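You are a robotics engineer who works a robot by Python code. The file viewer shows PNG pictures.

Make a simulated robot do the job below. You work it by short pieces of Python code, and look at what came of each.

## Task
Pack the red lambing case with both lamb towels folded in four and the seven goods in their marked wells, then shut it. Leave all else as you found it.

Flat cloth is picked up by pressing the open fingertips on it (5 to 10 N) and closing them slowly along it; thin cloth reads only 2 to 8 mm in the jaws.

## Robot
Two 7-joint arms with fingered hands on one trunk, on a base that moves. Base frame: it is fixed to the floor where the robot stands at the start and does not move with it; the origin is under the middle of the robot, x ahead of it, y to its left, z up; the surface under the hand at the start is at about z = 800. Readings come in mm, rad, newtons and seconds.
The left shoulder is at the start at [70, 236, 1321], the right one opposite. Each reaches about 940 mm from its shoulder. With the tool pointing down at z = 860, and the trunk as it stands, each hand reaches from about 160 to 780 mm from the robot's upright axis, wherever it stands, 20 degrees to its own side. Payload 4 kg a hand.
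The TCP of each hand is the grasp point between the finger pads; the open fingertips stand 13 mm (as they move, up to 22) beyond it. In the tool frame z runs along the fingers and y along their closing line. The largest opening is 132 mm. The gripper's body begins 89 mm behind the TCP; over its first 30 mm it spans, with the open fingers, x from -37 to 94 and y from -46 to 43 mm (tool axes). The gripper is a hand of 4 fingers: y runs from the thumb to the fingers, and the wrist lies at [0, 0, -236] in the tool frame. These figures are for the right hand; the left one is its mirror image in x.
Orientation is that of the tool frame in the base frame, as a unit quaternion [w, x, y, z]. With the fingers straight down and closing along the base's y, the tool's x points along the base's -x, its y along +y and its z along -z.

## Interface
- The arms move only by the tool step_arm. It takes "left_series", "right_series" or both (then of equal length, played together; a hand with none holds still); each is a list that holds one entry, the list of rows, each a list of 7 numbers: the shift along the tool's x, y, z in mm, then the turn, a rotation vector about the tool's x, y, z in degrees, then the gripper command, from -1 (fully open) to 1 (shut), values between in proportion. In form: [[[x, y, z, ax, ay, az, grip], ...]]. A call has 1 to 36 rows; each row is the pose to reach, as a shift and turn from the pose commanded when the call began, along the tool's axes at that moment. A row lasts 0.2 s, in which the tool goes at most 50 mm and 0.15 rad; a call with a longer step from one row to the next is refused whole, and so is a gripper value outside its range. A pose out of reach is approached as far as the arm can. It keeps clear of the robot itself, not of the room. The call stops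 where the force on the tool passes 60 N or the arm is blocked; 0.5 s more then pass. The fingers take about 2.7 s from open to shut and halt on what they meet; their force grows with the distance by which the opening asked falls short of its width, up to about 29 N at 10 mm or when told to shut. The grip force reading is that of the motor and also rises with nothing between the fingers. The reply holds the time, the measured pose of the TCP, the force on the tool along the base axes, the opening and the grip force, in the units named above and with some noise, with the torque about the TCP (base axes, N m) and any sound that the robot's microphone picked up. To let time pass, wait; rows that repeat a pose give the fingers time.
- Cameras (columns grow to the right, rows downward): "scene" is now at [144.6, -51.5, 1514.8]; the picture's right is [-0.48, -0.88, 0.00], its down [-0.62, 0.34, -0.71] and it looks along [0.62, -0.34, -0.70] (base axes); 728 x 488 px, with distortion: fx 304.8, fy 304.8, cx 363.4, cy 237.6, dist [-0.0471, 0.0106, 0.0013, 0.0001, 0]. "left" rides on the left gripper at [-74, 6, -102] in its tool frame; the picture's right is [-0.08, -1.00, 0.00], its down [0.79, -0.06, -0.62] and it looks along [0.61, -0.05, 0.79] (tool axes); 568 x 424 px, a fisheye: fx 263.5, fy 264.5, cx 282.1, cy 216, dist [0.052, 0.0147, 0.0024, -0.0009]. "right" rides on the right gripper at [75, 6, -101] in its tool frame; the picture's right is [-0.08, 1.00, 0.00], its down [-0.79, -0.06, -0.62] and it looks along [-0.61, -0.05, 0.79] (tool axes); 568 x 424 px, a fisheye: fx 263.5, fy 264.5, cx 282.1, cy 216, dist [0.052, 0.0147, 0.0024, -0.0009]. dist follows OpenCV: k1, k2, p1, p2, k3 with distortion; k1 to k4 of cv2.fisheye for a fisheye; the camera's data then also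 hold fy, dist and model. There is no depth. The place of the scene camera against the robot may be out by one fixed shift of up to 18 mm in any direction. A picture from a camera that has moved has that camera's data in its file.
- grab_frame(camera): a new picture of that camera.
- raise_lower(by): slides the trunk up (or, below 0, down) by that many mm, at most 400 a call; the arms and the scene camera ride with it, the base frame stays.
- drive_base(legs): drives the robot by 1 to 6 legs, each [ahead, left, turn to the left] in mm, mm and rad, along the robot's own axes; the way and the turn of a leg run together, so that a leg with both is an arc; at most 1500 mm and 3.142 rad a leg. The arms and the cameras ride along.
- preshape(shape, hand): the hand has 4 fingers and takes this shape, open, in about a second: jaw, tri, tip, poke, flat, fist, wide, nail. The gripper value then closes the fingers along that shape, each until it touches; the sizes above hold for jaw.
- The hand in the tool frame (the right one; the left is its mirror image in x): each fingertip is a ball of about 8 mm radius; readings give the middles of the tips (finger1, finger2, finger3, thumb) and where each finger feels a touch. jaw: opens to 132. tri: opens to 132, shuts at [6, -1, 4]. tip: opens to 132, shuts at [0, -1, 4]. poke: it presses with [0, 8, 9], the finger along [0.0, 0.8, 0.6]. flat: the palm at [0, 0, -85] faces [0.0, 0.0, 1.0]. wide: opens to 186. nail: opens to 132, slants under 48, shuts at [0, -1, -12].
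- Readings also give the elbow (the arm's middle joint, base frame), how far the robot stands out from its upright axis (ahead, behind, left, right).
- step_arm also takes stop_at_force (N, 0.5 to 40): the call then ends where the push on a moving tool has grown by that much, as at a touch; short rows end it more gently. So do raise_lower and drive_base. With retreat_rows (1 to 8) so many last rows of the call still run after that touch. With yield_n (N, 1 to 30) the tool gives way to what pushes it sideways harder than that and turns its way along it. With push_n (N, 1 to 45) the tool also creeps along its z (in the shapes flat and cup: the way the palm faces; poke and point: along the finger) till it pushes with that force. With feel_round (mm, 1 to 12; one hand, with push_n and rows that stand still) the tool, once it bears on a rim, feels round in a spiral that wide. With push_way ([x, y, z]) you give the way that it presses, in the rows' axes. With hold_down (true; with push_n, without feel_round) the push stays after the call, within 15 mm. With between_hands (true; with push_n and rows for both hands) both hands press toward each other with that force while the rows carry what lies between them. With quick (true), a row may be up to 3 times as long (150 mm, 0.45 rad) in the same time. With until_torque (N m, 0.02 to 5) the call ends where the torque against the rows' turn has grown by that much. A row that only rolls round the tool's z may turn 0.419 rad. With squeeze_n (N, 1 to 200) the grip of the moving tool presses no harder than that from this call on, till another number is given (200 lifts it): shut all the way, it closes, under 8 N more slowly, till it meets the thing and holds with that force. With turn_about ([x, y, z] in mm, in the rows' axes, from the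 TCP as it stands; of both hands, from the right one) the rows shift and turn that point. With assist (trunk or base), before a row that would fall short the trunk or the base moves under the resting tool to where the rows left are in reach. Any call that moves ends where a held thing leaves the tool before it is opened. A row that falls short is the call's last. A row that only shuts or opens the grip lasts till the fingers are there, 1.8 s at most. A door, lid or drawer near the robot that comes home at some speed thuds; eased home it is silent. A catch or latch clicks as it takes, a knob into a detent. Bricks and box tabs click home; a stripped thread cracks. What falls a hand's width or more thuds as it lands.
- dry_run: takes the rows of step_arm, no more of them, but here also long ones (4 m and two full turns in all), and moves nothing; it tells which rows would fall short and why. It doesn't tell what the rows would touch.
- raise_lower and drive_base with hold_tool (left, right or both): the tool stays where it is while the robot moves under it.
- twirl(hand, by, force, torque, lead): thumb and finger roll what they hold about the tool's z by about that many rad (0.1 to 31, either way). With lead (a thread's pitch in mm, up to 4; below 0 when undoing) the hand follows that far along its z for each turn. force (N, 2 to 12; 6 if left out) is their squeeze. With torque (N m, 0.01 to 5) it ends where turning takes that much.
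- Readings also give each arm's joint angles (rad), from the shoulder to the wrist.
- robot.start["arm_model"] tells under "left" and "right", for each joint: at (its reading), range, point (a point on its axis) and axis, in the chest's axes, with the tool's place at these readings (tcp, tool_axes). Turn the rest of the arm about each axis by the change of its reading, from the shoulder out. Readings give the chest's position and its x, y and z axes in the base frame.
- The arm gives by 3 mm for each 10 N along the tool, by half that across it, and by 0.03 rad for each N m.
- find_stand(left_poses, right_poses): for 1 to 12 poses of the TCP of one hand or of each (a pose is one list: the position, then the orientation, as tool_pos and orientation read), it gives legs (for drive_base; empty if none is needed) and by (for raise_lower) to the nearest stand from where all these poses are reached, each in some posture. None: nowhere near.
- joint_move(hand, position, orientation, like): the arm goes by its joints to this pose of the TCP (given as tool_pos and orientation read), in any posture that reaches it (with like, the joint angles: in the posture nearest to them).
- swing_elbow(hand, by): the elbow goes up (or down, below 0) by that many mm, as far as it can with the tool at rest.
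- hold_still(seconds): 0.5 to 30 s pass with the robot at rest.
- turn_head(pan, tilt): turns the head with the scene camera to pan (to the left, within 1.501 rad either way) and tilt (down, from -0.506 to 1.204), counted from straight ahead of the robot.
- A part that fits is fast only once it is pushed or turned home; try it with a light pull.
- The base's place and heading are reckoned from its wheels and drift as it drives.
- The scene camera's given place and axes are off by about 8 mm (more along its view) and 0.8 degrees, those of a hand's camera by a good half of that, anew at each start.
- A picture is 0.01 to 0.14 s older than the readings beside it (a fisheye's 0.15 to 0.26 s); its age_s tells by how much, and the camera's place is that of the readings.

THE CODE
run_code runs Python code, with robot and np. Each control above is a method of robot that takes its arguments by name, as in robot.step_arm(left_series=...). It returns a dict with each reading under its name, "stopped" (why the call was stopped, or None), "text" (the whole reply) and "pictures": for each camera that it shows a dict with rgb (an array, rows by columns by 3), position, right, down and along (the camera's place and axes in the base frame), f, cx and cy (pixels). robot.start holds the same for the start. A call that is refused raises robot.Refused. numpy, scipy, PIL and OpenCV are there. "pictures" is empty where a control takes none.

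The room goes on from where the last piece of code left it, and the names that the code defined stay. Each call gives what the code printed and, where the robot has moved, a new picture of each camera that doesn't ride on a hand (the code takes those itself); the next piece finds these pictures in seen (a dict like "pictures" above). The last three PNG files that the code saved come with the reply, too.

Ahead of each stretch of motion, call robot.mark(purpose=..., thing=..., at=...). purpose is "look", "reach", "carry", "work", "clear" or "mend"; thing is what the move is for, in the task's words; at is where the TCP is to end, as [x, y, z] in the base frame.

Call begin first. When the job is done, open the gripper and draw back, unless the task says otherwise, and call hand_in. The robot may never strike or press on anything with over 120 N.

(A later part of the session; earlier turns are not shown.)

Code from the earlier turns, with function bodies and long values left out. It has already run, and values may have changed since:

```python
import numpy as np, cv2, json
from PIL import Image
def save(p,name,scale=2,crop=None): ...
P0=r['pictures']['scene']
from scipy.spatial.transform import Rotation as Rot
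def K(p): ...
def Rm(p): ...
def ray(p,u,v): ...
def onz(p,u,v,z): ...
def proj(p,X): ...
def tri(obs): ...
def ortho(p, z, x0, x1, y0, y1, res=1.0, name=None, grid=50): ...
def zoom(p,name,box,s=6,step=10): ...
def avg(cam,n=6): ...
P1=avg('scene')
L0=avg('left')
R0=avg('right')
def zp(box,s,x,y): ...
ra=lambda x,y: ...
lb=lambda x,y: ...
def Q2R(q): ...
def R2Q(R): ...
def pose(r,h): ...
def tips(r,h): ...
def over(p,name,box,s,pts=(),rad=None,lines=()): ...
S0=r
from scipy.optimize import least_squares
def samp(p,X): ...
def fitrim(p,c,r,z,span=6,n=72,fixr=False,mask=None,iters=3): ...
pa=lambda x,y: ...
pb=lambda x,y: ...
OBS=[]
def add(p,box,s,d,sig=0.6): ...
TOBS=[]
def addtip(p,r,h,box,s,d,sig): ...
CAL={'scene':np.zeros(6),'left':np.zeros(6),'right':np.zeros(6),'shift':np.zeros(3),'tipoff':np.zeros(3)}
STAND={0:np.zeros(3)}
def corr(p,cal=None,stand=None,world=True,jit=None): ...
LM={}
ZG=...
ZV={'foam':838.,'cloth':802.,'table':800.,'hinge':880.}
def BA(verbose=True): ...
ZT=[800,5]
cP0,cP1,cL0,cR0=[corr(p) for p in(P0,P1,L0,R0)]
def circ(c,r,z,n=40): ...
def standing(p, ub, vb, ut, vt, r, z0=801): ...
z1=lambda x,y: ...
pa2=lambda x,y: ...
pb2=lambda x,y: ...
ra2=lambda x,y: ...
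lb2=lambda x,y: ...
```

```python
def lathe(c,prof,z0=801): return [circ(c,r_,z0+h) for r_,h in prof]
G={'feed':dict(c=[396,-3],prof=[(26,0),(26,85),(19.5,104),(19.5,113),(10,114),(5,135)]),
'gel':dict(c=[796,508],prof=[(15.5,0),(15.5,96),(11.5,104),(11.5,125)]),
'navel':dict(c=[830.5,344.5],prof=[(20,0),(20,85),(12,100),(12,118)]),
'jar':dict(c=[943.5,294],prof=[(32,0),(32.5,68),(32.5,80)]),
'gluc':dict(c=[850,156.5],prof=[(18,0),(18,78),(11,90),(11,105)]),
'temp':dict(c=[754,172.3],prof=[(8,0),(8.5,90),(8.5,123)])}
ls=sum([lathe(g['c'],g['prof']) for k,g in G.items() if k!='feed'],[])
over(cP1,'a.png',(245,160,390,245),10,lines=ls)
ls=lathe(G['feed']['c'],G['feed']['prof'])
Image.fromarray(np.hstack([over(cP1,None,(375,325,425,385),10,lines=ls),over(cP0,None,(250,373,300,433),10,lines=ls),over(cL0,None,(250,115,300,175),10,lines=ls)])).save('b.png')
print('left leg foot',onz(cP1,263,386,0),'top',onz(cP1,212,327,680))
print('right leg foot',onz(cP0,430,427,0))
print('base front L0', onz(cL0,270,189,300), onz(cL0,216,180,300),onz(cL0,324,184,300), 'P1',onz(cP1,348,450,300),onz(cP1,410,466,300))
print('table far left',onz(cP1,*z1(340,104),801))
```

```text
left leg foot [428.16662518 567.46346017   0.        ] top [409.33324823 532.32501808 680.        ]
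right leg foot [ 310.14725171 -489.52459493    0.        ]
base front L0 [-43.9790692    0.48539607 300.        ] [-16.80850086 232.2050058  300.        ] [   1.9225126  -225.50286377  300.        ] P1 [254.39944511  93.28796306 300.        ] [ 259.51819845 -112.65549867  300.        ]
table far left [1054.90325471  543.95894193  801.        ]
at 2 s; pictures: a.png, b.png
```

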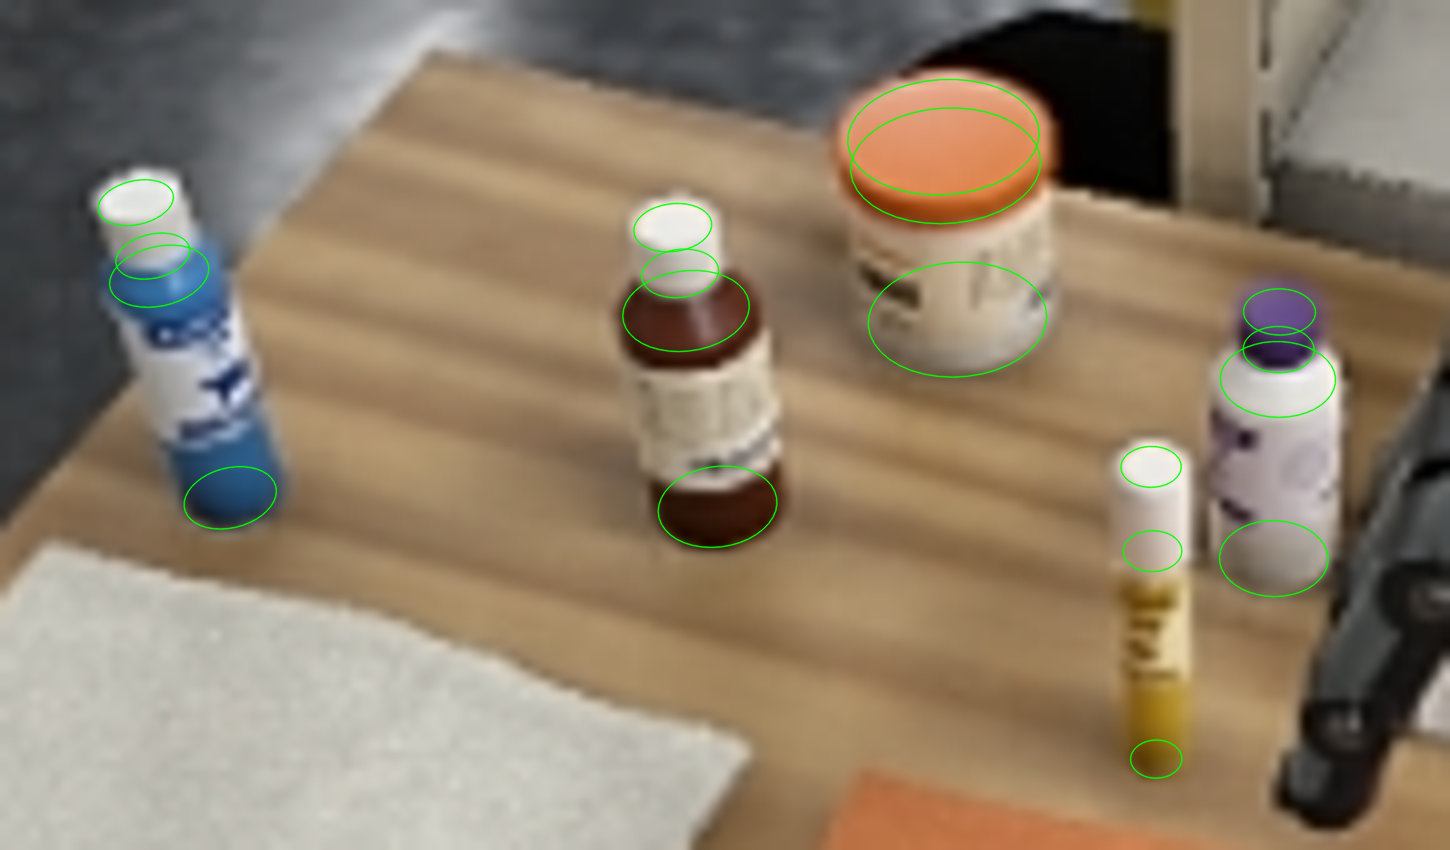

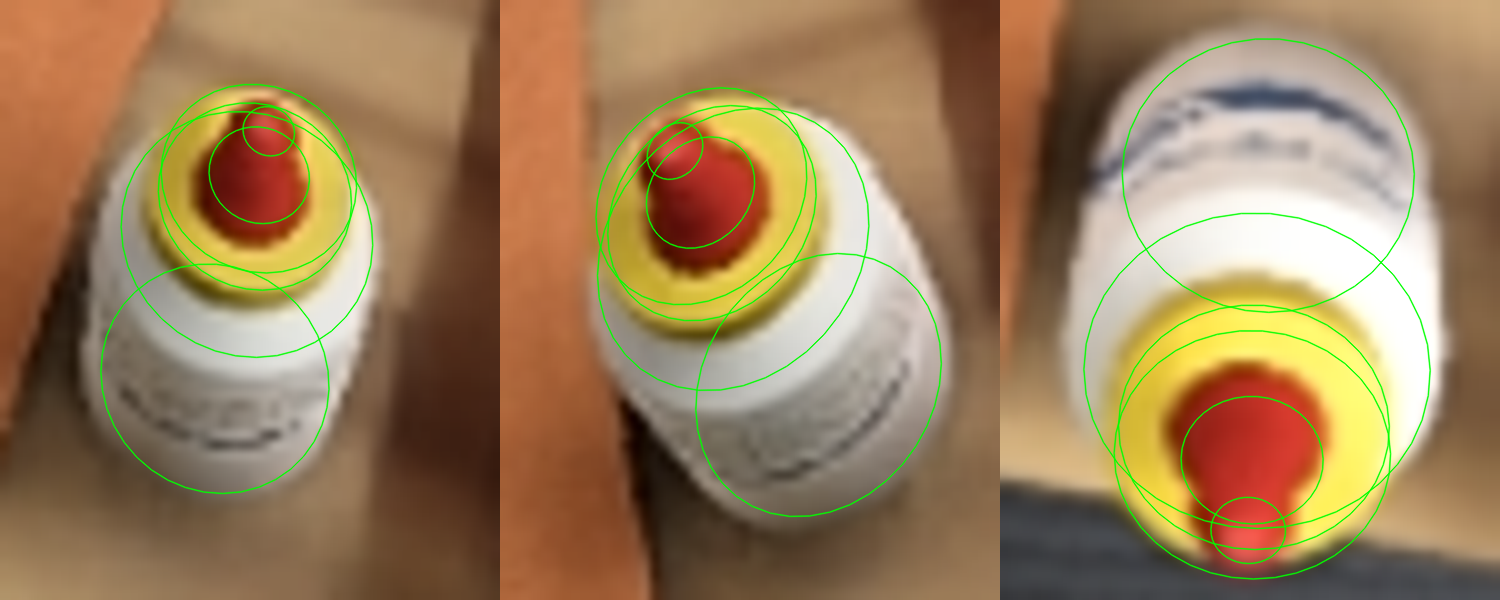

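```python
from scipy.spatial.transform import Slerp
from scipy.interpolate import PchipInterpolator, CubicSpline
RD=np.diag([-1.,1,-1])
def ori(yaw,tilt=0,tdir=0):
    # yaw about base z from the default; tilt: fingers lean toward the heading tdir
    a=np.radians(tdir); ax=np.array([np.sin(a),-np.cos(a),0])
    return Rot.from_rotvec(ax*np.radians(tilt)).as_matrix()@Rot.from_euler('z',yaw,degrees=True).as_matrix()@RD
def g_of(w): return float(np.clip(1-2*w/132,-1,1))
ST={'r':S0,'grip':{'left':-1.,'right':-1.},'stand':0}
def upd(r):
    if 'left_tool_pos' in r and 'right_tool_pos' in r: ST['r']=r
    else: ST['r']={**ST['r'],**r}
    return r
def cur(h): return pose(ST['r'],h)
def dense(h,wps,rnd=60):
    # wps: (pos, R or None, opening or None); corners rounded
    p0,R0_=cur(h); P=[p0];Rs=[R0_];Gs=[ST['grip'][h]]
    for w in wps:
        P.append(np.array(w[0],float) if w[0] is not None else P[-1]); Rs.append(w[1] if len(w)>1 and w[1] is not None else Rs[-1]); Gs.append(g_of(w[2]) if len(w)>2 and w[2] is not None else Gs[-1])
    P=np.array(P); n=len(P); ts=np.linspace(0,n-1,(n-1)*100+1)
    pos=np.stack([np.interp(ts,np.arange(n),P[:,k]) for k in range(3)],1)
    for i in range(1,n-1):
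        l0=np.linalg.norm(P[i]-P[i-1]); l1=np.linalg.norm(P[i+1]-P[i])
        if min(l0,l1)<1e-3: continue
        a=min(.5,rnd/l0); b=min(.5,rnd/l1); A=P[i]+(P[i-1]-P[i])*a; B=P[i]+(P[i+1]-P[i])*b
        m=(ts>=i-a)&(ts<=i+b); t=np.where(ts[m]<i,.5*(ts[m]-(i-a))/a,.5+.5*(ts[m]-i)/b)[:,None]
        pos[m]=(1-t)**2*A+2*t*(1-t)*P[i]+t**2*B
    return pos,Slerp(np.arange(n),Rot.from_matrix(np.array(Rs)))(ts),np.interp(ts,np.arange(n),Gs)
def cost(d,v,w):
    pos,Rs,g=d; dp=np.linalg.norm(np.diff(pos,axis=0),axis=1)/v; dr=(Rs[:-1].inv()*Rs[1:]).magnitude()/w; dg=np.abs(np.diff(g))/0.15
    return np.r_[0,np.cumsum(np.maximum(np.maximum(dp,dr),dg)+1e-9)]
def prof(n,e=2.0):
    t=(np.arange(n)+.5); v=np.minimum(1,np.minimum(t/e,(n-t)/e)); s=np.cumsum(v); return s/s[-1],s[-1]
def rows_of(h,d,c,n,ease):
    pos,Rs,g=d; s,_=prof(n,ease); idx=np.interp(s*c[-1],c,np.arange(len(c))); p0,R0_=cur(h); sl=Slerp(np.arange(len(c)),Rs); out=[]
    for i in idx:
        p=np.array([np.interp(i,np.arange(len(c)),pos[:,k]) for k in range(3)]); R=sl(min(i,len(c)-1)).as_matrix()
        out.append([*map(float,R0_.T@(p-p0)),*map(float,np.degrees(Rot.from_matrix(R0_.T@R).as_rotvec())),float(np.interp(i,np.arange(len(c)),g))])
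    return out
def plan(left=None,right=None,v=45,w=0.135,rnd=60,ease=2.0,nmin=1,hold=0):
    D={h:dense(h,x,rnd) for h,x in(('left',left),('right',right)) if x}; C={h:cost(d,v,w) for h,d in D.items()}
    need=max(c[-1] for c in C.values()); n=nmin
    while prof(n,ease)[1]<need: n+=1
    out={h+'_series':[rows_of(h,D[h],C[h],n,ease)] for h in D}
    for k in out: out[k][0]+= [list(out[k][0][-1]) for i in range(hold)]
    return out
def show(r,hs=('left','right')):
    print('t',r.get('time_s'),'stopped:',r['stopped'])
    for h in hs:
        if h+'_tool_pos' not in r: continue
        p,R=pose(r,h); yaw=np.degrees(np.arctan2(-R[0,1],R[1,1]))
        print(h,p,'yaw %.1f'%yaw,'z',R[:,2].round(3),'F',r[h+'_wrist_force'],'M',r[h+'_moment'],'gap',r[h+'_finger_gap'],'gf',r[h+'_gripper_force'],'q',r[h+'_joint angles'],'elb',r[h+'_elbow'])
    known=('time_s','left_','right_','trunk travel','robot x','stands out','chest ','head pan')
    for l in r['text'].split('\n'):
        if not l.startswith(known) or 'touch' in l or 'feel' in l or 'mean' in l: print('  >',l)
def run(pl,**kw):
    r=upd(robot.step_arm(**pl,**kw))
    for h in('left','right'):
        if h+'_series' in pl: ST['grip'][h]=pl[h+'_series'][0][-1][6]
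    show(r,[h for h in('left','right') if h+'_series' in pl]); return r
def dry(pl):
    r=robot.dry_run(**pl); print(len(list(pl.values())[0][0]),'rows;',r['text']); return r
NP=[0]
def pic(cam,n=4,name=None):
    p=avg(cam,n); NP[0]+=1; p['name']=name or '%s%d'%(cam[0].upper(),NP[0]+1); p['cam']=cam; p['stand']=ST['stand']; b=ST['r']['robot x, y, heading']; p['base']=np.array(b); p['heading']=b[2]; p['r']=ST['r']; return p
G['feed']=dict(c=[396,-2.7],prof=[(28.5,0),(28.5,76),(21,94),(21,107),(11.5,108),(6,133)])
ls=lathe(G['feed']['c'],G['feed']['prof'])
Image.fromarray(np.hstack([over(cP1,None,(375,325,425,385),10,lines=ls),over(cP0,None,(250,373,300,433),10,lines=ls),over(cL0,None,(250,115,300,175),10,lines=ls)])).save('b.png')
pl=plan(left=[([560,230,1110],ori(90),62)],right=[([400,-150,1080],None,90),([396,-3,1010],ori(0),72)])
d=dry(pl); print(d.keys())
```

```text
14 rows; right hand would fall short: row 10, 11, 12, 13, 14 (row 10: joint 1, 2 at its end (1 is at the shoulder); short by 9.0 mm and 0.0 rad; another posture of the arm reaches the last pose; with assist the robot looks for a place from which the rows are in reach)
left fingertips at the last pose, as now bent (base frame): [[485.0, 254.0, 1105.0], [485.0, 231.0, 1105.0], [485.0, 208.0, 1106.0], [635.0, 231.0, 1106.0]]
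right fingertips at the last pose, as now bent (base frame): [[372.0, 72.0, 1006.0], [395.0, 72.0, 1006.0], [418.0, 72.0, 1006.0], [395.0, -77.0, 1007.0]]
dict_keys(['stopped', 'text', 'right hand would fall short', 'left fingertips at the last pose, as now bent (base frame)', 'right fingertips at the last pose, as now bent (base frame)', 'pictures'])
at 2 s; pictures: scene, b.png
```

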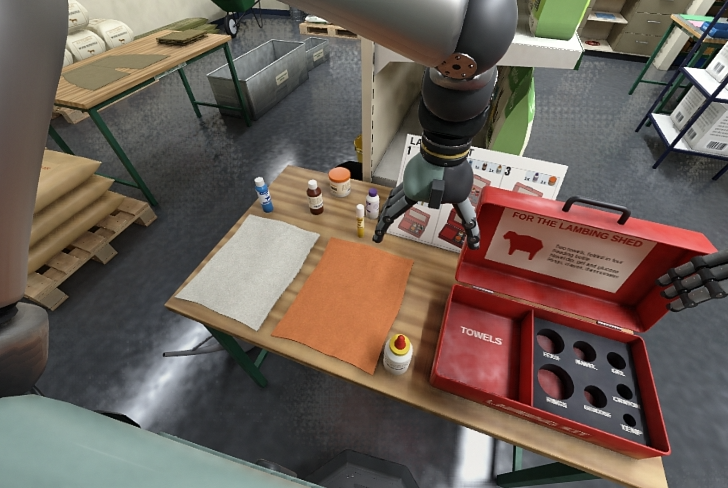

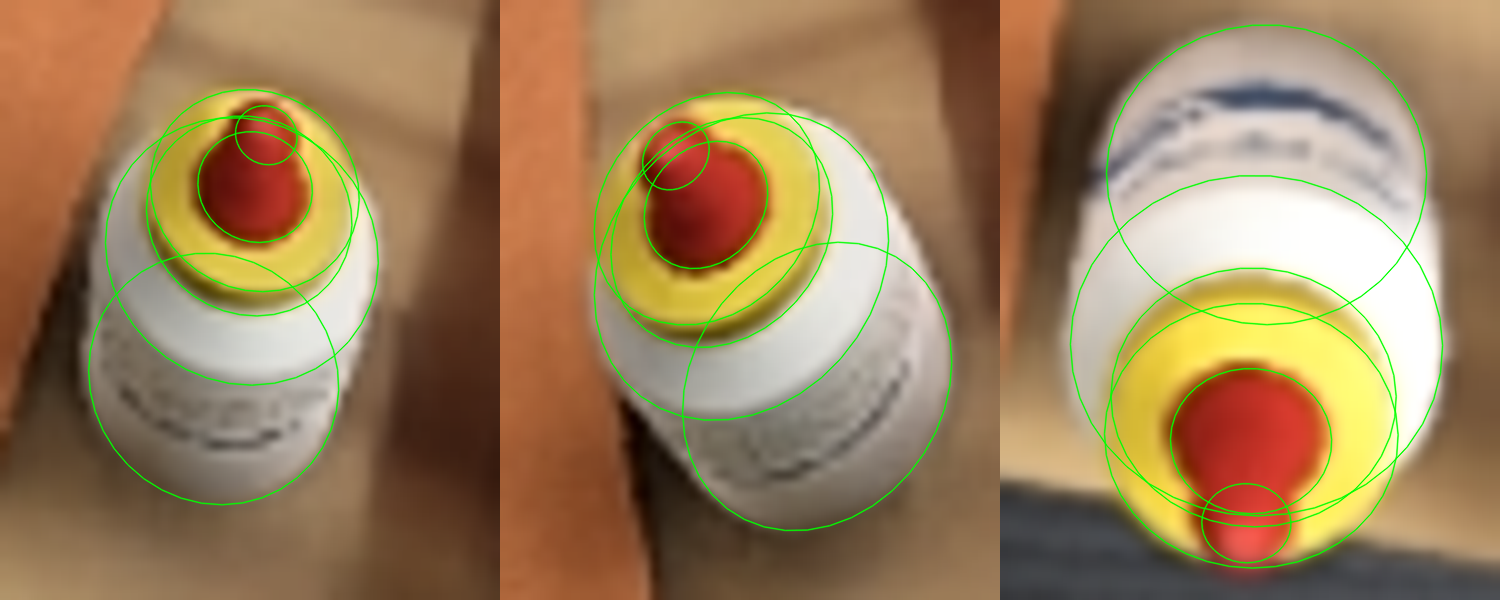

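```python
AM=robot.start['arm_model']
def rv(a,t):
    a=np.array(a,float); a/=np.linalg.norm(a); Kx=np.array([[0,-a[2],a[1]],[a[2],0,-a[0]],[-a[1],a[0],0]]); return np.eye(3)+np.sin(t)*Kx+(1-np.cos(t))*Kx@Kx
def fk(h,q,full=False):
    m=AM[h]; R=np.eye(3); t=np.zeros(3); pts=[];axs=[]
    for i in range(7):
        p=np.array(m['point'][i]); pts.append(R@p+t); axs.append(R@np.array(m['axis'][i]))
        Ri=rv(m['axis'][i],q[i]-m['at'][i]); t=t+R@(p-Ri@p); R=R@Ri
    P=R@np.array(m['tcp'])+t; T=R@np.array(m['tool_axes']).T
    return (P,T,np.array(pts),np.array(axs)) if full else (P,T)
def chest(r=None):
    r=r or ST['r']; return np.array(r['chest position']),np.array(r['chest axes']).T
def chest_at(x,y,hd,z=1320.8): return np.array([x+1,y,z]),Rot.from_euler('z',hd,degrees=True).as_matrix()
def ik(h,p,R,q0,ch=None,it=60,center=0.0):
    c,C=ch or chest(); pt=C.T@(np.array(p,float)-c); Rt=C.T@R; q=np.array(q0,float); lo,hi=np.array(AM[h]['range']).T
    for k in range(it):
        P,T,pts,axs=fk(h,q,True); e=np.r_[(pt-P)/300,Rot.from_matrix(Rt@T.T).as_rotvec()]
        if np.linalg.norm(e)<2e-4 and (center==0 or k>15): break
        J=np.vstack([np.cross(axs,P-pts).T/300,axs.T]); w=np.ones(7)
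        for _ in range(2):
            Jw=J*w; Ji=Jw.T@np.linalg.inv(Jw@Jw.T+1e-4*np.eye(6)); dq=w*(Ji@e)
            if center and k<it-10: u=(q-(lo+hi)/2)/((hi-lo)/2); dq+=w*((np.eye(7)-Ji@Jw)@(-center*u**5))
            w=np.where(((q<=lo+1e-6)&(dq<0))|((q>=hi-1e-6)&(dq>0)),0,w)
        q=np.clip(q+dq*min(1,.4/max(1e-9,np.abs(dq).max())),lo,hi)
    P,T,pts,axs=fk(h,q,True); err=np.linalg.norm(pt-P)+300*Rot.from_matrix(Rt@T.T).magnitude()
    return q,err,np.minimum(q-lo,hi-q).min(),C@pts[3]+c
def sols(h,p,R,ch=None,n=60,pr=True):
    lo,hi=np.array(AM[h]['range']).T; rng=np.random.default_rng(0); out=[]
    for i in range(n):
        q,e,m,el=ik(h,p,R,rng.uniform(lo,hi),ch,it=50,center=.3)
        if e<1 and not any(np.abs(q-o[0]).max()<.35 for o in out): out.append((q,m,el))
    out.sort(key=lambda o:-o[1])
    if pr:
        for q,m,el in out[:6]: print('   ',q.round(2),'margin %.2f'%m,'elbow',el.round())
    return out
np.set_printoptions(suppress=True,linewidth=200)
print(fk('right',AM['right']['at'])[0], fk('right',np.zeros(7),True)[2].round())
for nm,h,p,R,ch in(('R feed','right',[396,-3,905],ori(0),None),('R feed hover','right',[396,-3,1010],ori(0),None),('R FEED','right',[509,-337,910],ori(0),None),('R start','right',[488,-470,1109],ori(0),None),('L wait','left',[560,230,1110],ori(90),None),('L FEED','left',[396,-3,905],ori(90),None)):
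    print(nm); sols(h,p,R,ch)
```

```text
[ 479.7 -467.5 -206.3] [[  66. -160.    1.]
 [  66. -233.    1.]
 [  66. -234. -103.]
 [  98. -234. -346.]
 [  68. -234. -627.]
 [  68. -234. -705.]
 [  68. -235. -760.]]
R feed
    [ 1.68  0.13 -2.04  1.92 -1.11 -0.04  1.75] margin 0.36 elbow [ 417. -254. 1346.]
R feed hover
    [ 1.97  0.16 -1.99  2.04 -1.08  0.2   1.85] margin 0.38 elbow [ 395. -261. 1445.]
R FEED
    [ 1.65  0.93 -2.    1.71 -1.2  -0.    0.77] margin 0.26 elbow [ 300. -497. 1326.]
    [ 1.86 -0.34  2.33  1.76  0.88  0.15  1.77] margin 0.06 elbow [ 397. -140. 1396.]
    [-1.09  2.48  0.44  1.78 -0.7   0.21  0.99] margin 0.06 elbow [ 333. -439. 1425.]
R start
    [ 2.24 -0.1   2.12  1.76  0.98  0.57  1.5 ] margin 0.30 elbow [ 352. -227. 1526.]
    [-0.47  2.35  0.14  1.76 -0.97  0.57  0.62] margin 0.22 elbow [ 210. -480. 1526.]
    [2.44 0.04 2.4  1.81 0.56 0.68 1.31] margin 0.17 elbow [ 310. -270. 1572.]
    [ 2.39  1.09 -2.4   1.68 -1.47  0.34  0.45] margin 0.00 elbow [ 209. -533. 1437.]
L wait
    [ 2.13  0.59 -2.11  1.66 -1.32  0.43 -0.58] margin 0.14 elbow [ 336.  408. 1467.]
    [-0.98  2.57  0.97  1.67 -1.27  0.46 -0.56] margin 0.00 elbow [ 333.  403. 1477.]
L FEED
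    [ 1.63  0.14 -1.97  1.89 -1.18 -0.07  0.16] margin 0.29 elbow [ 418.  255. 1329.]
at 2 s; pictures: none, as the robot has not moved
```

```python
c,C=chest()
q0=np.array(ST['r']['right_joint angles'])
for tgt,yaw in(([396,-3,1040],0),([380,-150,1100],0),([396,-3,1040],45)):
    o=sols('right',tgt,ori(yaw),n=25); q1=o[0][0]
    for t in np.linspace(0,1,9):
        P,T,pts,_=fk('right',q0+(q1-q0)*t,True); print('     ',(C@P+c).round(),(C@T[:,2]).round(2),'elbow',(C@pts[3]+c).round())
qF={'left':[1.9,0.4,-2.05,1.7,-1.1,0.2,-0.5],'right':[1.9,0.4,-2.05,1.7,-1.1,0.2,1.0]}
def chk(nm,h,p,R,ch):
    q,e,m,el=ik(h,p,R,qF[h],ch,center=.3,it=80); print(nm,h,'err %.1f margin %.2f'%(e,m),q.round(2),el.round())
for z in(1321,1420):
    print('trunk',z)
    A1=chest_at(210,230,10,z);A2=chest_at(260,80,0,z);B=chest_at(60,-200,-12,z)
    for dz in(0,150):
        chk('gel','left',[796,508,915+dz],ori(90),A1); chk('navel','right',[830,345,910+dz],ori(10),A1)
        chk('jar','left',[943,294,875+dz],ori(90),A2); chk('gluc','right',[850,157,898+dz],ori(10),A2)
        chk('GEL','left',[494,-474,918+dz],ori(84),B); chk('NAVEL','right',[501,-409,913+dz],ori(-6),B)
```

```text
[ 2.04  0.17 -1.96  2.06 -1.09  0.27  1.86] margin 0.38 elbow [ 384. -265. 1469.]
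      [ 483. -469. 1112.] [ 0. -0. -1.] elbow [ 209. -457. 1551.]
      [ 438. -515. 1094.] [ 0.12  0.17 -0.98] elbow [ 122. -528. 1504.]
      [ 423. -476. 1041.] [ 0.2   0.39 -0.9 ] elbow [  80. -571. 1416.]
      [ 442. -369. 1003.] [ 0.2   0.61 -0.77] elbow [  97. -583. 1321.]
      [ 462. -226. 1006.] [ 0.08  0.75 -0.65] elbow [ 165. -564. 1254.]
      [ 453.  -90. 1035.] [-0.1   0.77 -0.63] elbow [ 259. -516. 1241.]
      [ 415.    4. 1056.] [-0.24  0.64 -0.73] elbow [ 345. -446. 1284.]
      [ 382.   33. 1050.] [-0.22  0.36 -0.91] elbow [ 392. -360. 1370.]
      [ 396.   -3. 1040.] [-0. -0. -1.] elbow [ 384. -265. 1469.]
    [ 2.22  0.64 -1.98  2.35 -1.21  0.37  1.66] margin 0.17 elbow [ 313. -420. 1490.]
    [-0.77  2.57  0.98  2.35 -1.04  0.39  1.68] margin 0.00 elbow [ 295. -403. 1529.]
      [ 483. -469. 1112.] [ 0. -0. -1.] elbow [ 209. -457. 1551.]
      [ 430. -512. 1111.] [ 0.1   0.13 -0.99] elbow [ 119. -516. 1522.]
      [ 403. -484. 1075.] [ 0.17  0.32 -0.93] elbow [  66. -558. 1454.]
      [ 407. -400. 1046.] [ 0.18  0.52 -0.84] elbow [  64. -580. 1374.]
      [ 419. -290. 1046.] [ 0.1   0.66 -0.75] elbow [ 108. -582. 1313.]
      [ 415. -187. 1066.] [-0.03  0.69 -0.73] elbow [ 182. -564. 1292.]
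      [ 393. -121. 1084.] [-0.14  0.58 -0.8 ] elbow [ 257. -529. 1322.]
      [ 374. -107. 1090.] [-0.14  0.34 -0.93] elbow [ 307. -480. 1394.]
      [ 380. -150. 1100.] [-0.  0. -1.] elbow [ 313. -420. 1490.]
    [ 2.07  0.16 -1.99  2.06 -1.05  0.29  1.09] margin 0.42 elbow [ 381. -262. 1477.]
      [ 483. -469. 1112.] [ 0. -0. -1.] elbow [ 209. -457. 1551.]
      [ 438. -514. 1094.] [ 0.13  0.18 -0.98] elbow [ 121. -528. 1503.]
      [ 424. -474. 1041.] [ 0.21  0.4  -0.89] elbow [  79. -571. 1415.]
      [ 444. -365. 1004.] [ 0.2   0.62 -0.76] elbow [  97. -583. 1319.]
      [ 465. -220. 1010.] [ 0.09  0.76 -0.64] elbow [ 167. -563. 1254.]
      [ 454.  -82. 1040.] [-0.1   0.78 -0.62] elbow [ 262. -515. 1243.]
      [ 414.   10. 1061.] [-0.24  0.64 -0.73] elbow [ 347. -444. 1289.]
      [ 380.   37. 1052.] [-0.22  0.36 -0.9 ] elbow [ 392. -357. 1377.]
      [ 396.   -3. 1040.] [-0. -0. -1.] elbow [ 381. -262. 1477.]
trunk 1321
gel left err 0.0 margin 0.25 [ 1.6   0.34 -1.98  1.16 -1.21  0.19 -0.9 ] [ 551.  621. 1319.]
navel right err 0.0 margin 0.23 [ 1.54 -0.14 -2.03  0.73 -1.24  0.31  0.93] [ 637.  146. 1299.]
jar left err 0.0 margin 0.26 [ 1.46  0.15 -2.04  0.56 -1.21  0.34 -1.07] [ 671.  342. 1269.]
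gluc right err 0.0 margin 0.14 [ 1.51 -0.26 -2.01  0.74 -1.23  0.27  0.88] [ 653.  -36. 1290.]
GEL left err 0.0 margin 0.00 [ 1.56 -0.4  -1.94  0.97 -1.26  0.2  -0.06] [ 442. -204. 1308.]
NAVEL right err 0.0 margin 0.28 [ 1.64  0.45 -1.99  1.82 -1.18 -0.02  1.24] [ 368. -633. 1335.]
gel left err 0.0 margin 0.20 [ 1.96  0.33 -2.13  1.29 -1.26  0.46 -0.81] [ 532.  618. 1433.]
navel right err 0.0 margin 0.22 [ 1.89 -0.11 -2.15  0.96 -1.24  0.61  1.07] [ 630.  132. 1416.]
jar left err 0.0 margin 0.17 [ 1.79  0.24 -2.15  0.87 -1.3   0.5  -0.93] [ 666.  373. 1381.]
gluc right err 0.0 margin 0.18 [ 1.89 -0.22 -2.1   1.   -1.22  0.58  1.06] [ 648.  -51. 1412.]
GEL left err 0.0 margin 0.02 [ 2.   -0.38 -1.99  1.17 -1.17  0.59  0.12] [ 424. -193. 1441.]
NAVEL right err 0.0 margin 0.26 [ 2.05  0.46 -2.02  1.96 -1.2   0.32  1.35] [ 336. -629. 1460.]
trunk 1420
gel left err 0.0 margin 0.31 [ 1.36  0.27 -1.89  0.92 -1.16  0.06 -1.06] [ 552.  597. 1341.]
navel right err 0.0 margin 0.10 [ 1.35 -0.3  -2.38  0.44 -0.99  0.54  0.99] [ 603.  187. 1328.]
jar left err 5.6 margin 0.00 [ 1.29 -0.01 -2.57  0.34 -0.77  0.73 -0.74] [ 653.  297. 1299.]
gluc right err 2.2 margin 0.00 [ 1.41 -0.4  -2.57  0.64 -0.78  0.59  1.19] [ 632.   -2. 1347.]
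GEL left err 47.5 margin 0.00 [ 1.05 -0.4  -1.25  0.52 -1.42 -0.69 -0.63] [ 407. -198. 1276.]
NAVEL right err 0.0 margin 0.31 [ 1.36  0.43 -1.91  1.63 -1.15 -0.21  1.07] [ 363. -625. 1344.]
gel left err 0.0 margin 0.23 [ 1.72  0.35 -2.03  1.23 -1.23  0.27 -0.85] [ 547.  625. 1458.]
navel right err 0.0 margin 0.22 [ 1.66 -0.11 -2.06  0.85 -1.24  0.4   1.  ] [ 642.  136. 1439.]
jar left err 0.0 margin 0.22 [ 1.57  0.21 -2.04  0.72 -1.25  0.35 -1.  ] [ 672.  364. 1407.]
gluc right err 0.0 margin 0.17 [ 1.64 -0.23 -2.04  0.87 -1.24  0.36  0.97] [ 658.  -47. 1432.]
GEL left err 0.0 margin 0.01 [ 1.73 -0.39 -1.97  1.08 -1.22  0.35  0.03] [ 443. -201. 1457.]
NAVEL right err 0.0 margin 0.28 [ 1.79  0.46 -2.01  1.89 -1.19  0.08  1.3 ] [ 362. -634. 1479.]
at 2 s; pictures: none, as the robot has not moved
```

```python
pl=plan(left=[([560,240,1080],ori(90),60)]); dry(pl)
robot.mark(purpose='reach',thing='gel bottle',at=[560,240,1080])
r=run(pl)
P2=pic('scene',8); L2=pic('left',4)
zoom(P2,'a.png',(330,120,590,270),6)
save(L2,'b.png',2)
```

```text
14 rows; every row is in reach
left fingertips at the last pose, as now bent (base frame): [[485.0, 264.0, 1075.0], [485.0, 241.0, 1075.0], [485.0, 218.0, 1076.0], [635.0, 241.0, 1076.0]]
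t 5.5 stopped: None
left [ 560.2  240.3 1082.6] yaw 89.8 z [ 0.004 -0.004 -1.   ] F [-0.4, 0.5, -0.2] M [0.02, -0.01, -0.03] gap 59.2 gf 0.0 q [2.154, 0.607, -2.234, 1.714, -1.196, 0.419, -0.545] elb [330.3, 414.5, 1469.1]
  > left joints allow a turn about the tool's z of: [2.443, -3.491]
at 5 s; pictures: scene, a.png, b.png
```

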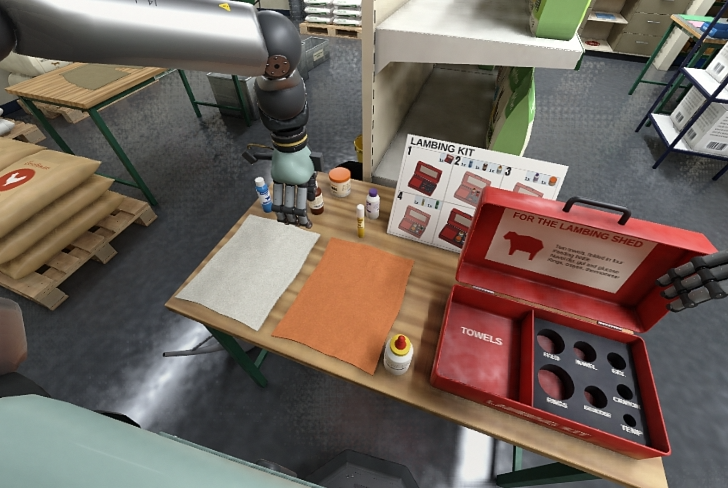

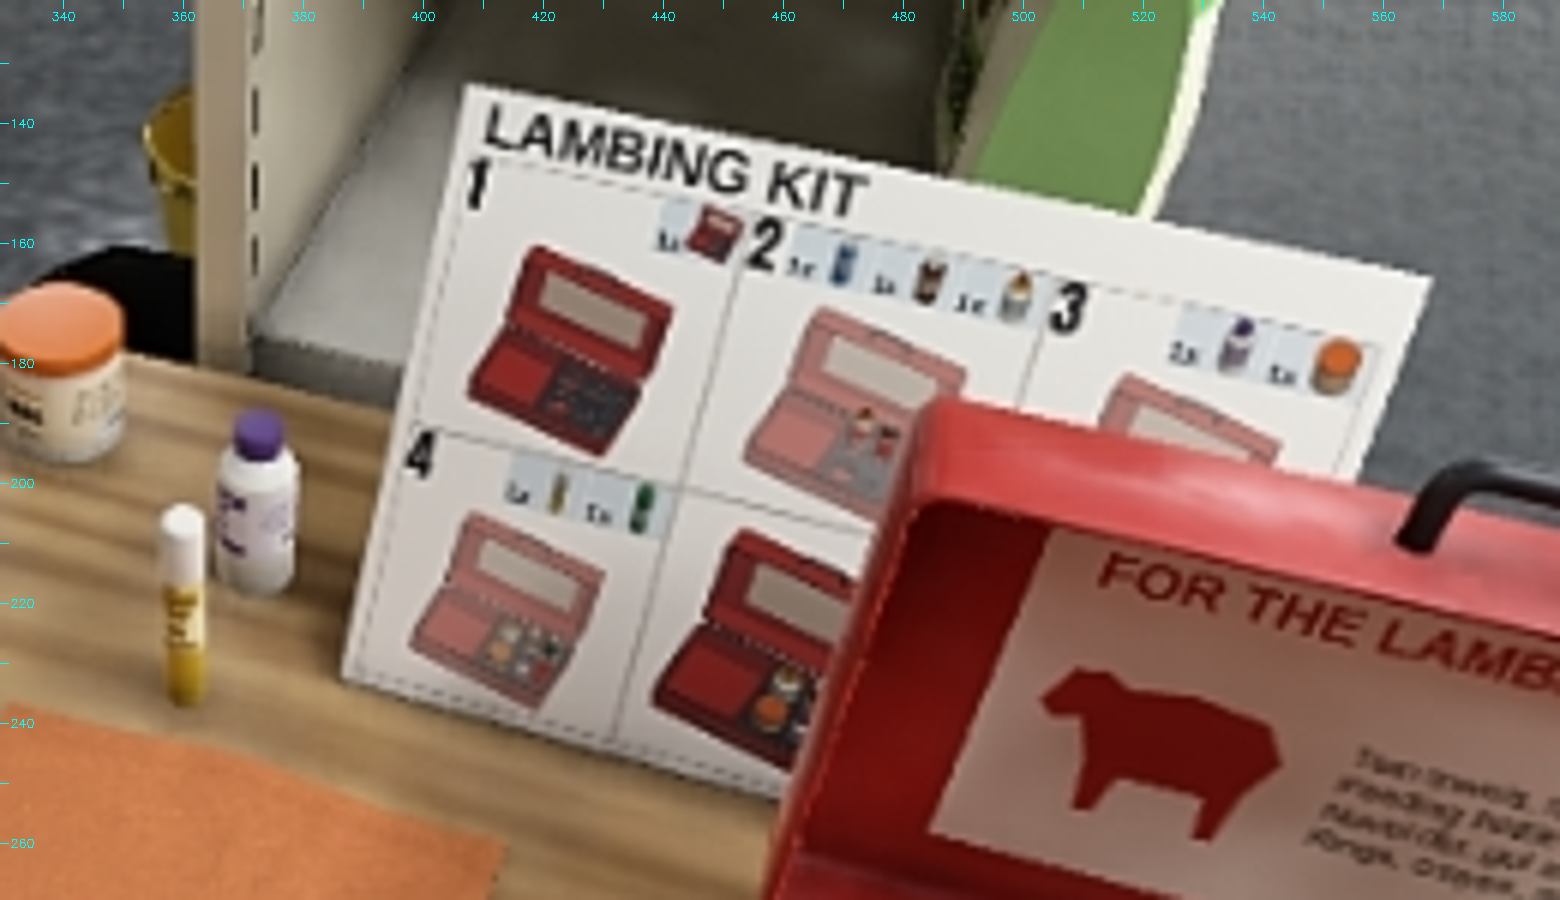

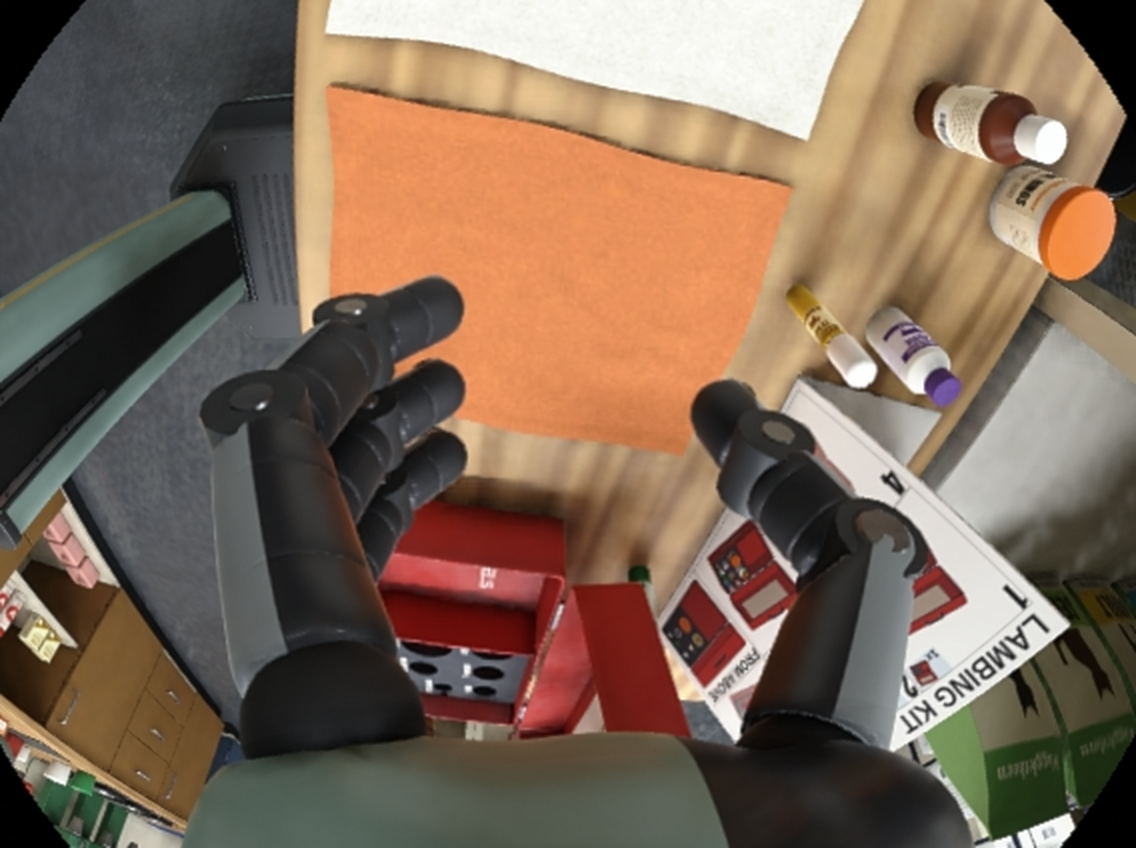

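```python
cL2=corr(L2); cP2=corr(P2)
zoom(L2,'a.png',(260,240,400,380),8)
zoom(L2,'b.png',(380,20,568,230),6)
print(onz(cL2,320,284,801))
```

```text
[ 685.31514817 -184.76453084  801.        ]
at 5 s; pictures: a.png, b.png
```

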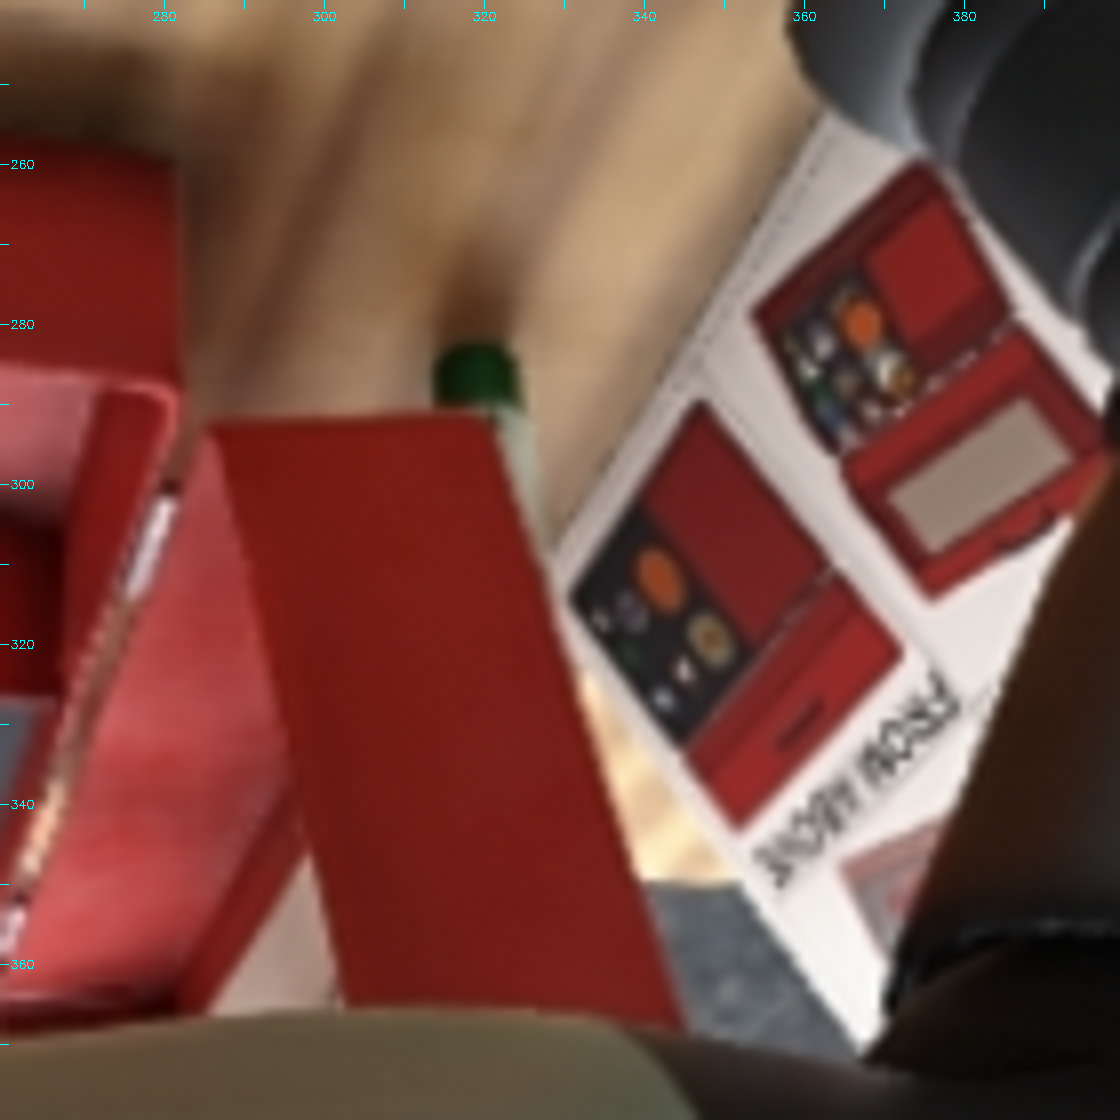

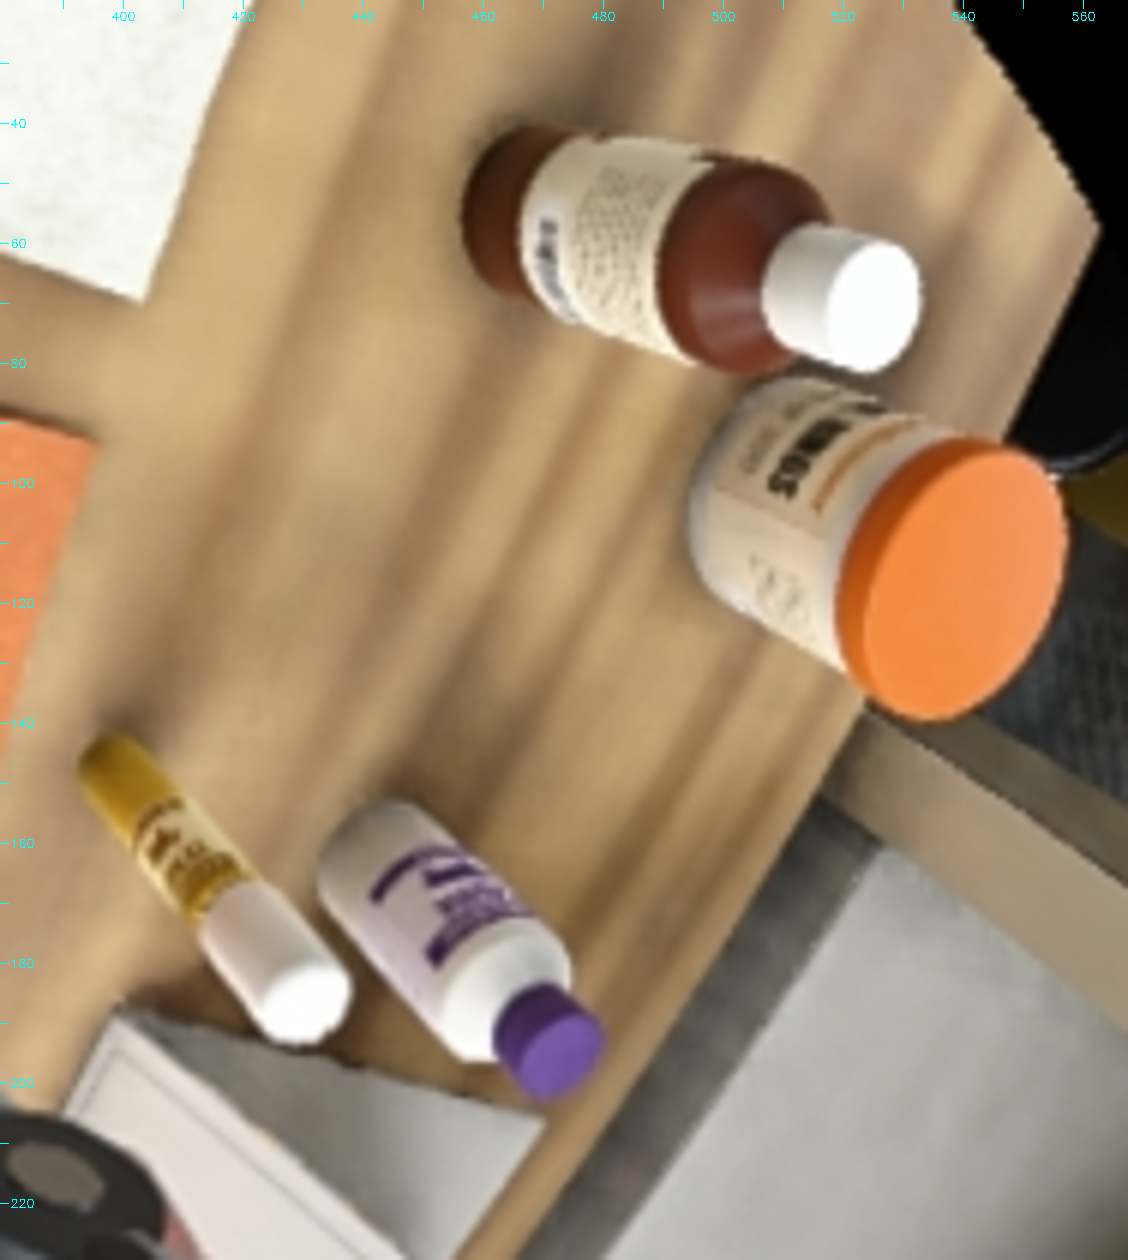

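```python
def intool(p,h,u,v,x):
    q=corr(p,world=False); o,d=ray(q,u,v); P,R=pose(p['r'],h); o=R.T@(o-P); d=R.T@d; return (o+d*(x-o[0])/d[0]).round(1)
print(L2['r']['left_fingertips'])
print('f dist',intool(L2,'left',175,153,-32),'f mid',intool(L2,'left',125,199,-33),'t dist',intool(L2,'left',389,216,-10),'t mid',intool(L2,'left',439,261,-11))
L0['r']=S0;R0['r']=S0
print('open f dist',intool(L0,'left',128,157,-32),'f mid',intool(L0,'left',114,202,-33),'t dist',intool(L0,'left',436,220,-10),'t mid',intool(L0,'left',438,262,-11))
add(L2,(380,20),6,dict(wFR=(143,304),oFL=(99,440),capN=(874,306),capJ=(965,585),capT=(306,1000),capG=(563,1057),cardL=(115,1010)))
add(P1,(245,160),10,dict(capN=(674,222),capJ=(944,135),capT=(1151,464),capG=(1279,310)))
add(P2,(330,120),6,dict(capJ=(59,322),capT=(181,521),capG=(259,426),cardL=(341,677),oFR=(505,846),cardTL=(467,85),cardTR=(1432,279)))
add(L2,(0,0),2,dict(wNR=(326,35),oNL=(329,85),oFR=(685,455),cardTL=(1069,624),cardTR=(893,748)),0.8)
add(L2,(260,240),8,dict(hL1=(163,500),hL0=(138,590)),0.8)
add(P0,(0,140),4,dict(cardL=(815,629),cardTR=(1294,80)))
addtip(L2,L2['r'],'left',(0,0),2,{0:(434,308),1:(438,390),2:(442,457),3:(722,410)},1.5)
BA()
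```

```text
[[-23.0, 38.3, 5.0], [-0.2, 37.2, 6.0], [22.6, 38.6, 5.5], [0.6, -38.8, 4.2]]
f dist [-32.   52.3  -8.3] f mid [-33.   56.9 -43.7] t dist [-10.  -44.6 -11.6] t mid [-11.  -57.8 -40.9]
open f dist [-32.   68.7 -17.5] f mid [-33.   57.  -49.1] t dist [-10.  -72.  -15.9] t mid [-11.  -57.7 -44.9]
L0 rms 0.24 {}
L0 tips [[0.5, -1.1], [-1.2, -1.8], [-0.2, -4.0], [-0.8, -1.2]]
L3 rms 3.92 {'cardTR': [-20.6, -1.6]}
L3 tips [[-1.0, 2.4], [1.6, 0.6], [-0.8, 0.7], [2.1, 4.4]]
P0 rms 0.43 {'cardTR': [1.5, -1.4]}
P0 tips [[1.1, -0.1], [-1.3, -0.2], [-0.6, 0.3], [-0.5, 0.8], [-0.5, 0.1], [-0.1, -0.1]]
P1 rms 0.26 {}
P1 tips [[1.0, 0.4], [-0.5, -0.4], [0.4, 0.1], [0.6, 0.2], [0.9, -0.7]]
R0 rms 0.22 {}
R0 tips [[0.2, 1.7], [0.3, -1.6], [-0.4, -1.3], [-0.0, 2.1]]
S2 rms 0.59 {'cardTR': [-1.7, -1.1]}
{'scene': [4.99, 4.2, -8.0, 0.42, 0.08, 0.33], 'left': [-4.11, 0.57, -5.81, 0.04, 0.41, -0.49], 'right': [0.18, 8.15, -3.24, 0.03, 0.2, 0.04], 'shift': [-3.34, -7.4, -2.75], 'tipoff': [0.4, -0.24, 1.49]}
{'foam': 840.3, 'cloth': 802.7, 'table': 800.4, 'hinge': 881.6} {0: [0.0, 0.0, 0.0]}
{'CRAYON': [428.8, -472.2, 840.4], 'FEED': [509.1, -336.2, 840.3], 'GEL': [494.0, -473.4, 840.4], 'GLUC': [405.4, -410.3, 840.4], 'NAVEL': [501.2, -408.7, 840.4], 'RINGS': [418.6, -334.0, 840.3], 'TEMP': [373.8, -466.3, 840.3], 'capG': [850.3, 159.0, 906.2], 'capJ': [944.4, 297.0, 878.6], 'capN': [828.6, 345.1, 922.3], 'capT': [752.8, 174.7, 924.0], 'cardL': [780.6, 98.7, 805.0], 'cardTL': [926.2, 80.1, 1065.3], 'cardTR': [1040.2, -405.6, 970.2], 'divB': [563.4, -291.6, 868.7], 'hL0': [581.9, -198.5, 881.6], 'hL1': [586.4, -149.5, 881.6], 'hR0': [551.6, -476.2, 881.6], 'hR1': [556.9, -426.7, 881.6], 'oFL': [724.6, 260.9, 802.6], 'oFR': [695.0, -1.4, 802.7], 'oNL': [385.8, 306.0, 802.6], 'oNR':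 [353.9, 44.1, 802.7], 'tNL': [393.8, 621.3, 800.4], 'tNR': [267.9, -529.6, 800.4], 'teat': [395.4, -2.0, 936.4], 'wFL': [757.9, 560.3, 802.7], 'wFR': [726.9, 296.3, 802.6], 'wNL': [418.7, 606.4, 802.7], 'wNR': [385.8, 341.4, 802.7]}
at 5 s; pictures: none, as the robot has not moved
```

```python
OBS[:]=[o for o in OBS if not(o[1]=='cardTR' and o[0]['name']==L2['name'])]; LM.pop('cardTR'); BA(False)
print(LM['teat'],LM['FEED'],ZV)
robot.mark(purpose='reach',thing='feeding bottle',at=[395.5,-2,1030])
r=upd(robot.joint_move(hand='right',position=[395.5,-2,1030],orientation=R2Q(ori(10)),like=[2.02,0.17,-1.97,2.06,-1.08,0.26,1.68])); show(r)
R1=pic('right'); P3=pic('scene')
cR1=corr(R1)
G['feed']=dict(c=LM['teat'][:2].copy(),prof=[(28.5,0),(28.5,76),(20.5,95),(20.5,106),(11.5,108),(6,133)])
over(cR1,'a.png',(0,0,568,424),2,lines=lathe(G['feed']['c'],G['feed']['prof']))
```

```text
[395.44612211  -1.99792478 936.85766636] [ 508.76109611 -336.00834104  840.86786683] {'foam': np.float64(840.8856681873565), 'cloth': np.float64(803.2326912519367), 'table': np.float64(800.9867259330798), 'hinge': np.float64(882.0373032188538)}
t 11.9 stopped: None
left [ 559.8  241.8 1079.9] yaw 89.8 z [ 0.004 -0.004 -1.   ] F [0.7, 0.8, 0.3] M [0.02, 0.01, 0.06] gap 59.6 gf 0.0 q [2.155, 0.609, -2.234, 1.714, -1.197, 0.419, -0.545] elb [330.3, 414.5, 1469.1]
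right [ 395.4   -1.5 1030.3] yaw 10.0 z [-0.006 -0.001 -1.   ] F [0.0, 0.1, 0.0] M [0.01, -0.01, 0.0] gap 132.0 gf 0.0 q [2.047, 0.157, -1.99, 2.07, -1.052, 0.26, 1.709] elb [382.9, -262.3, 1467.0]
at 12 s; pictures: scene, a.png
```

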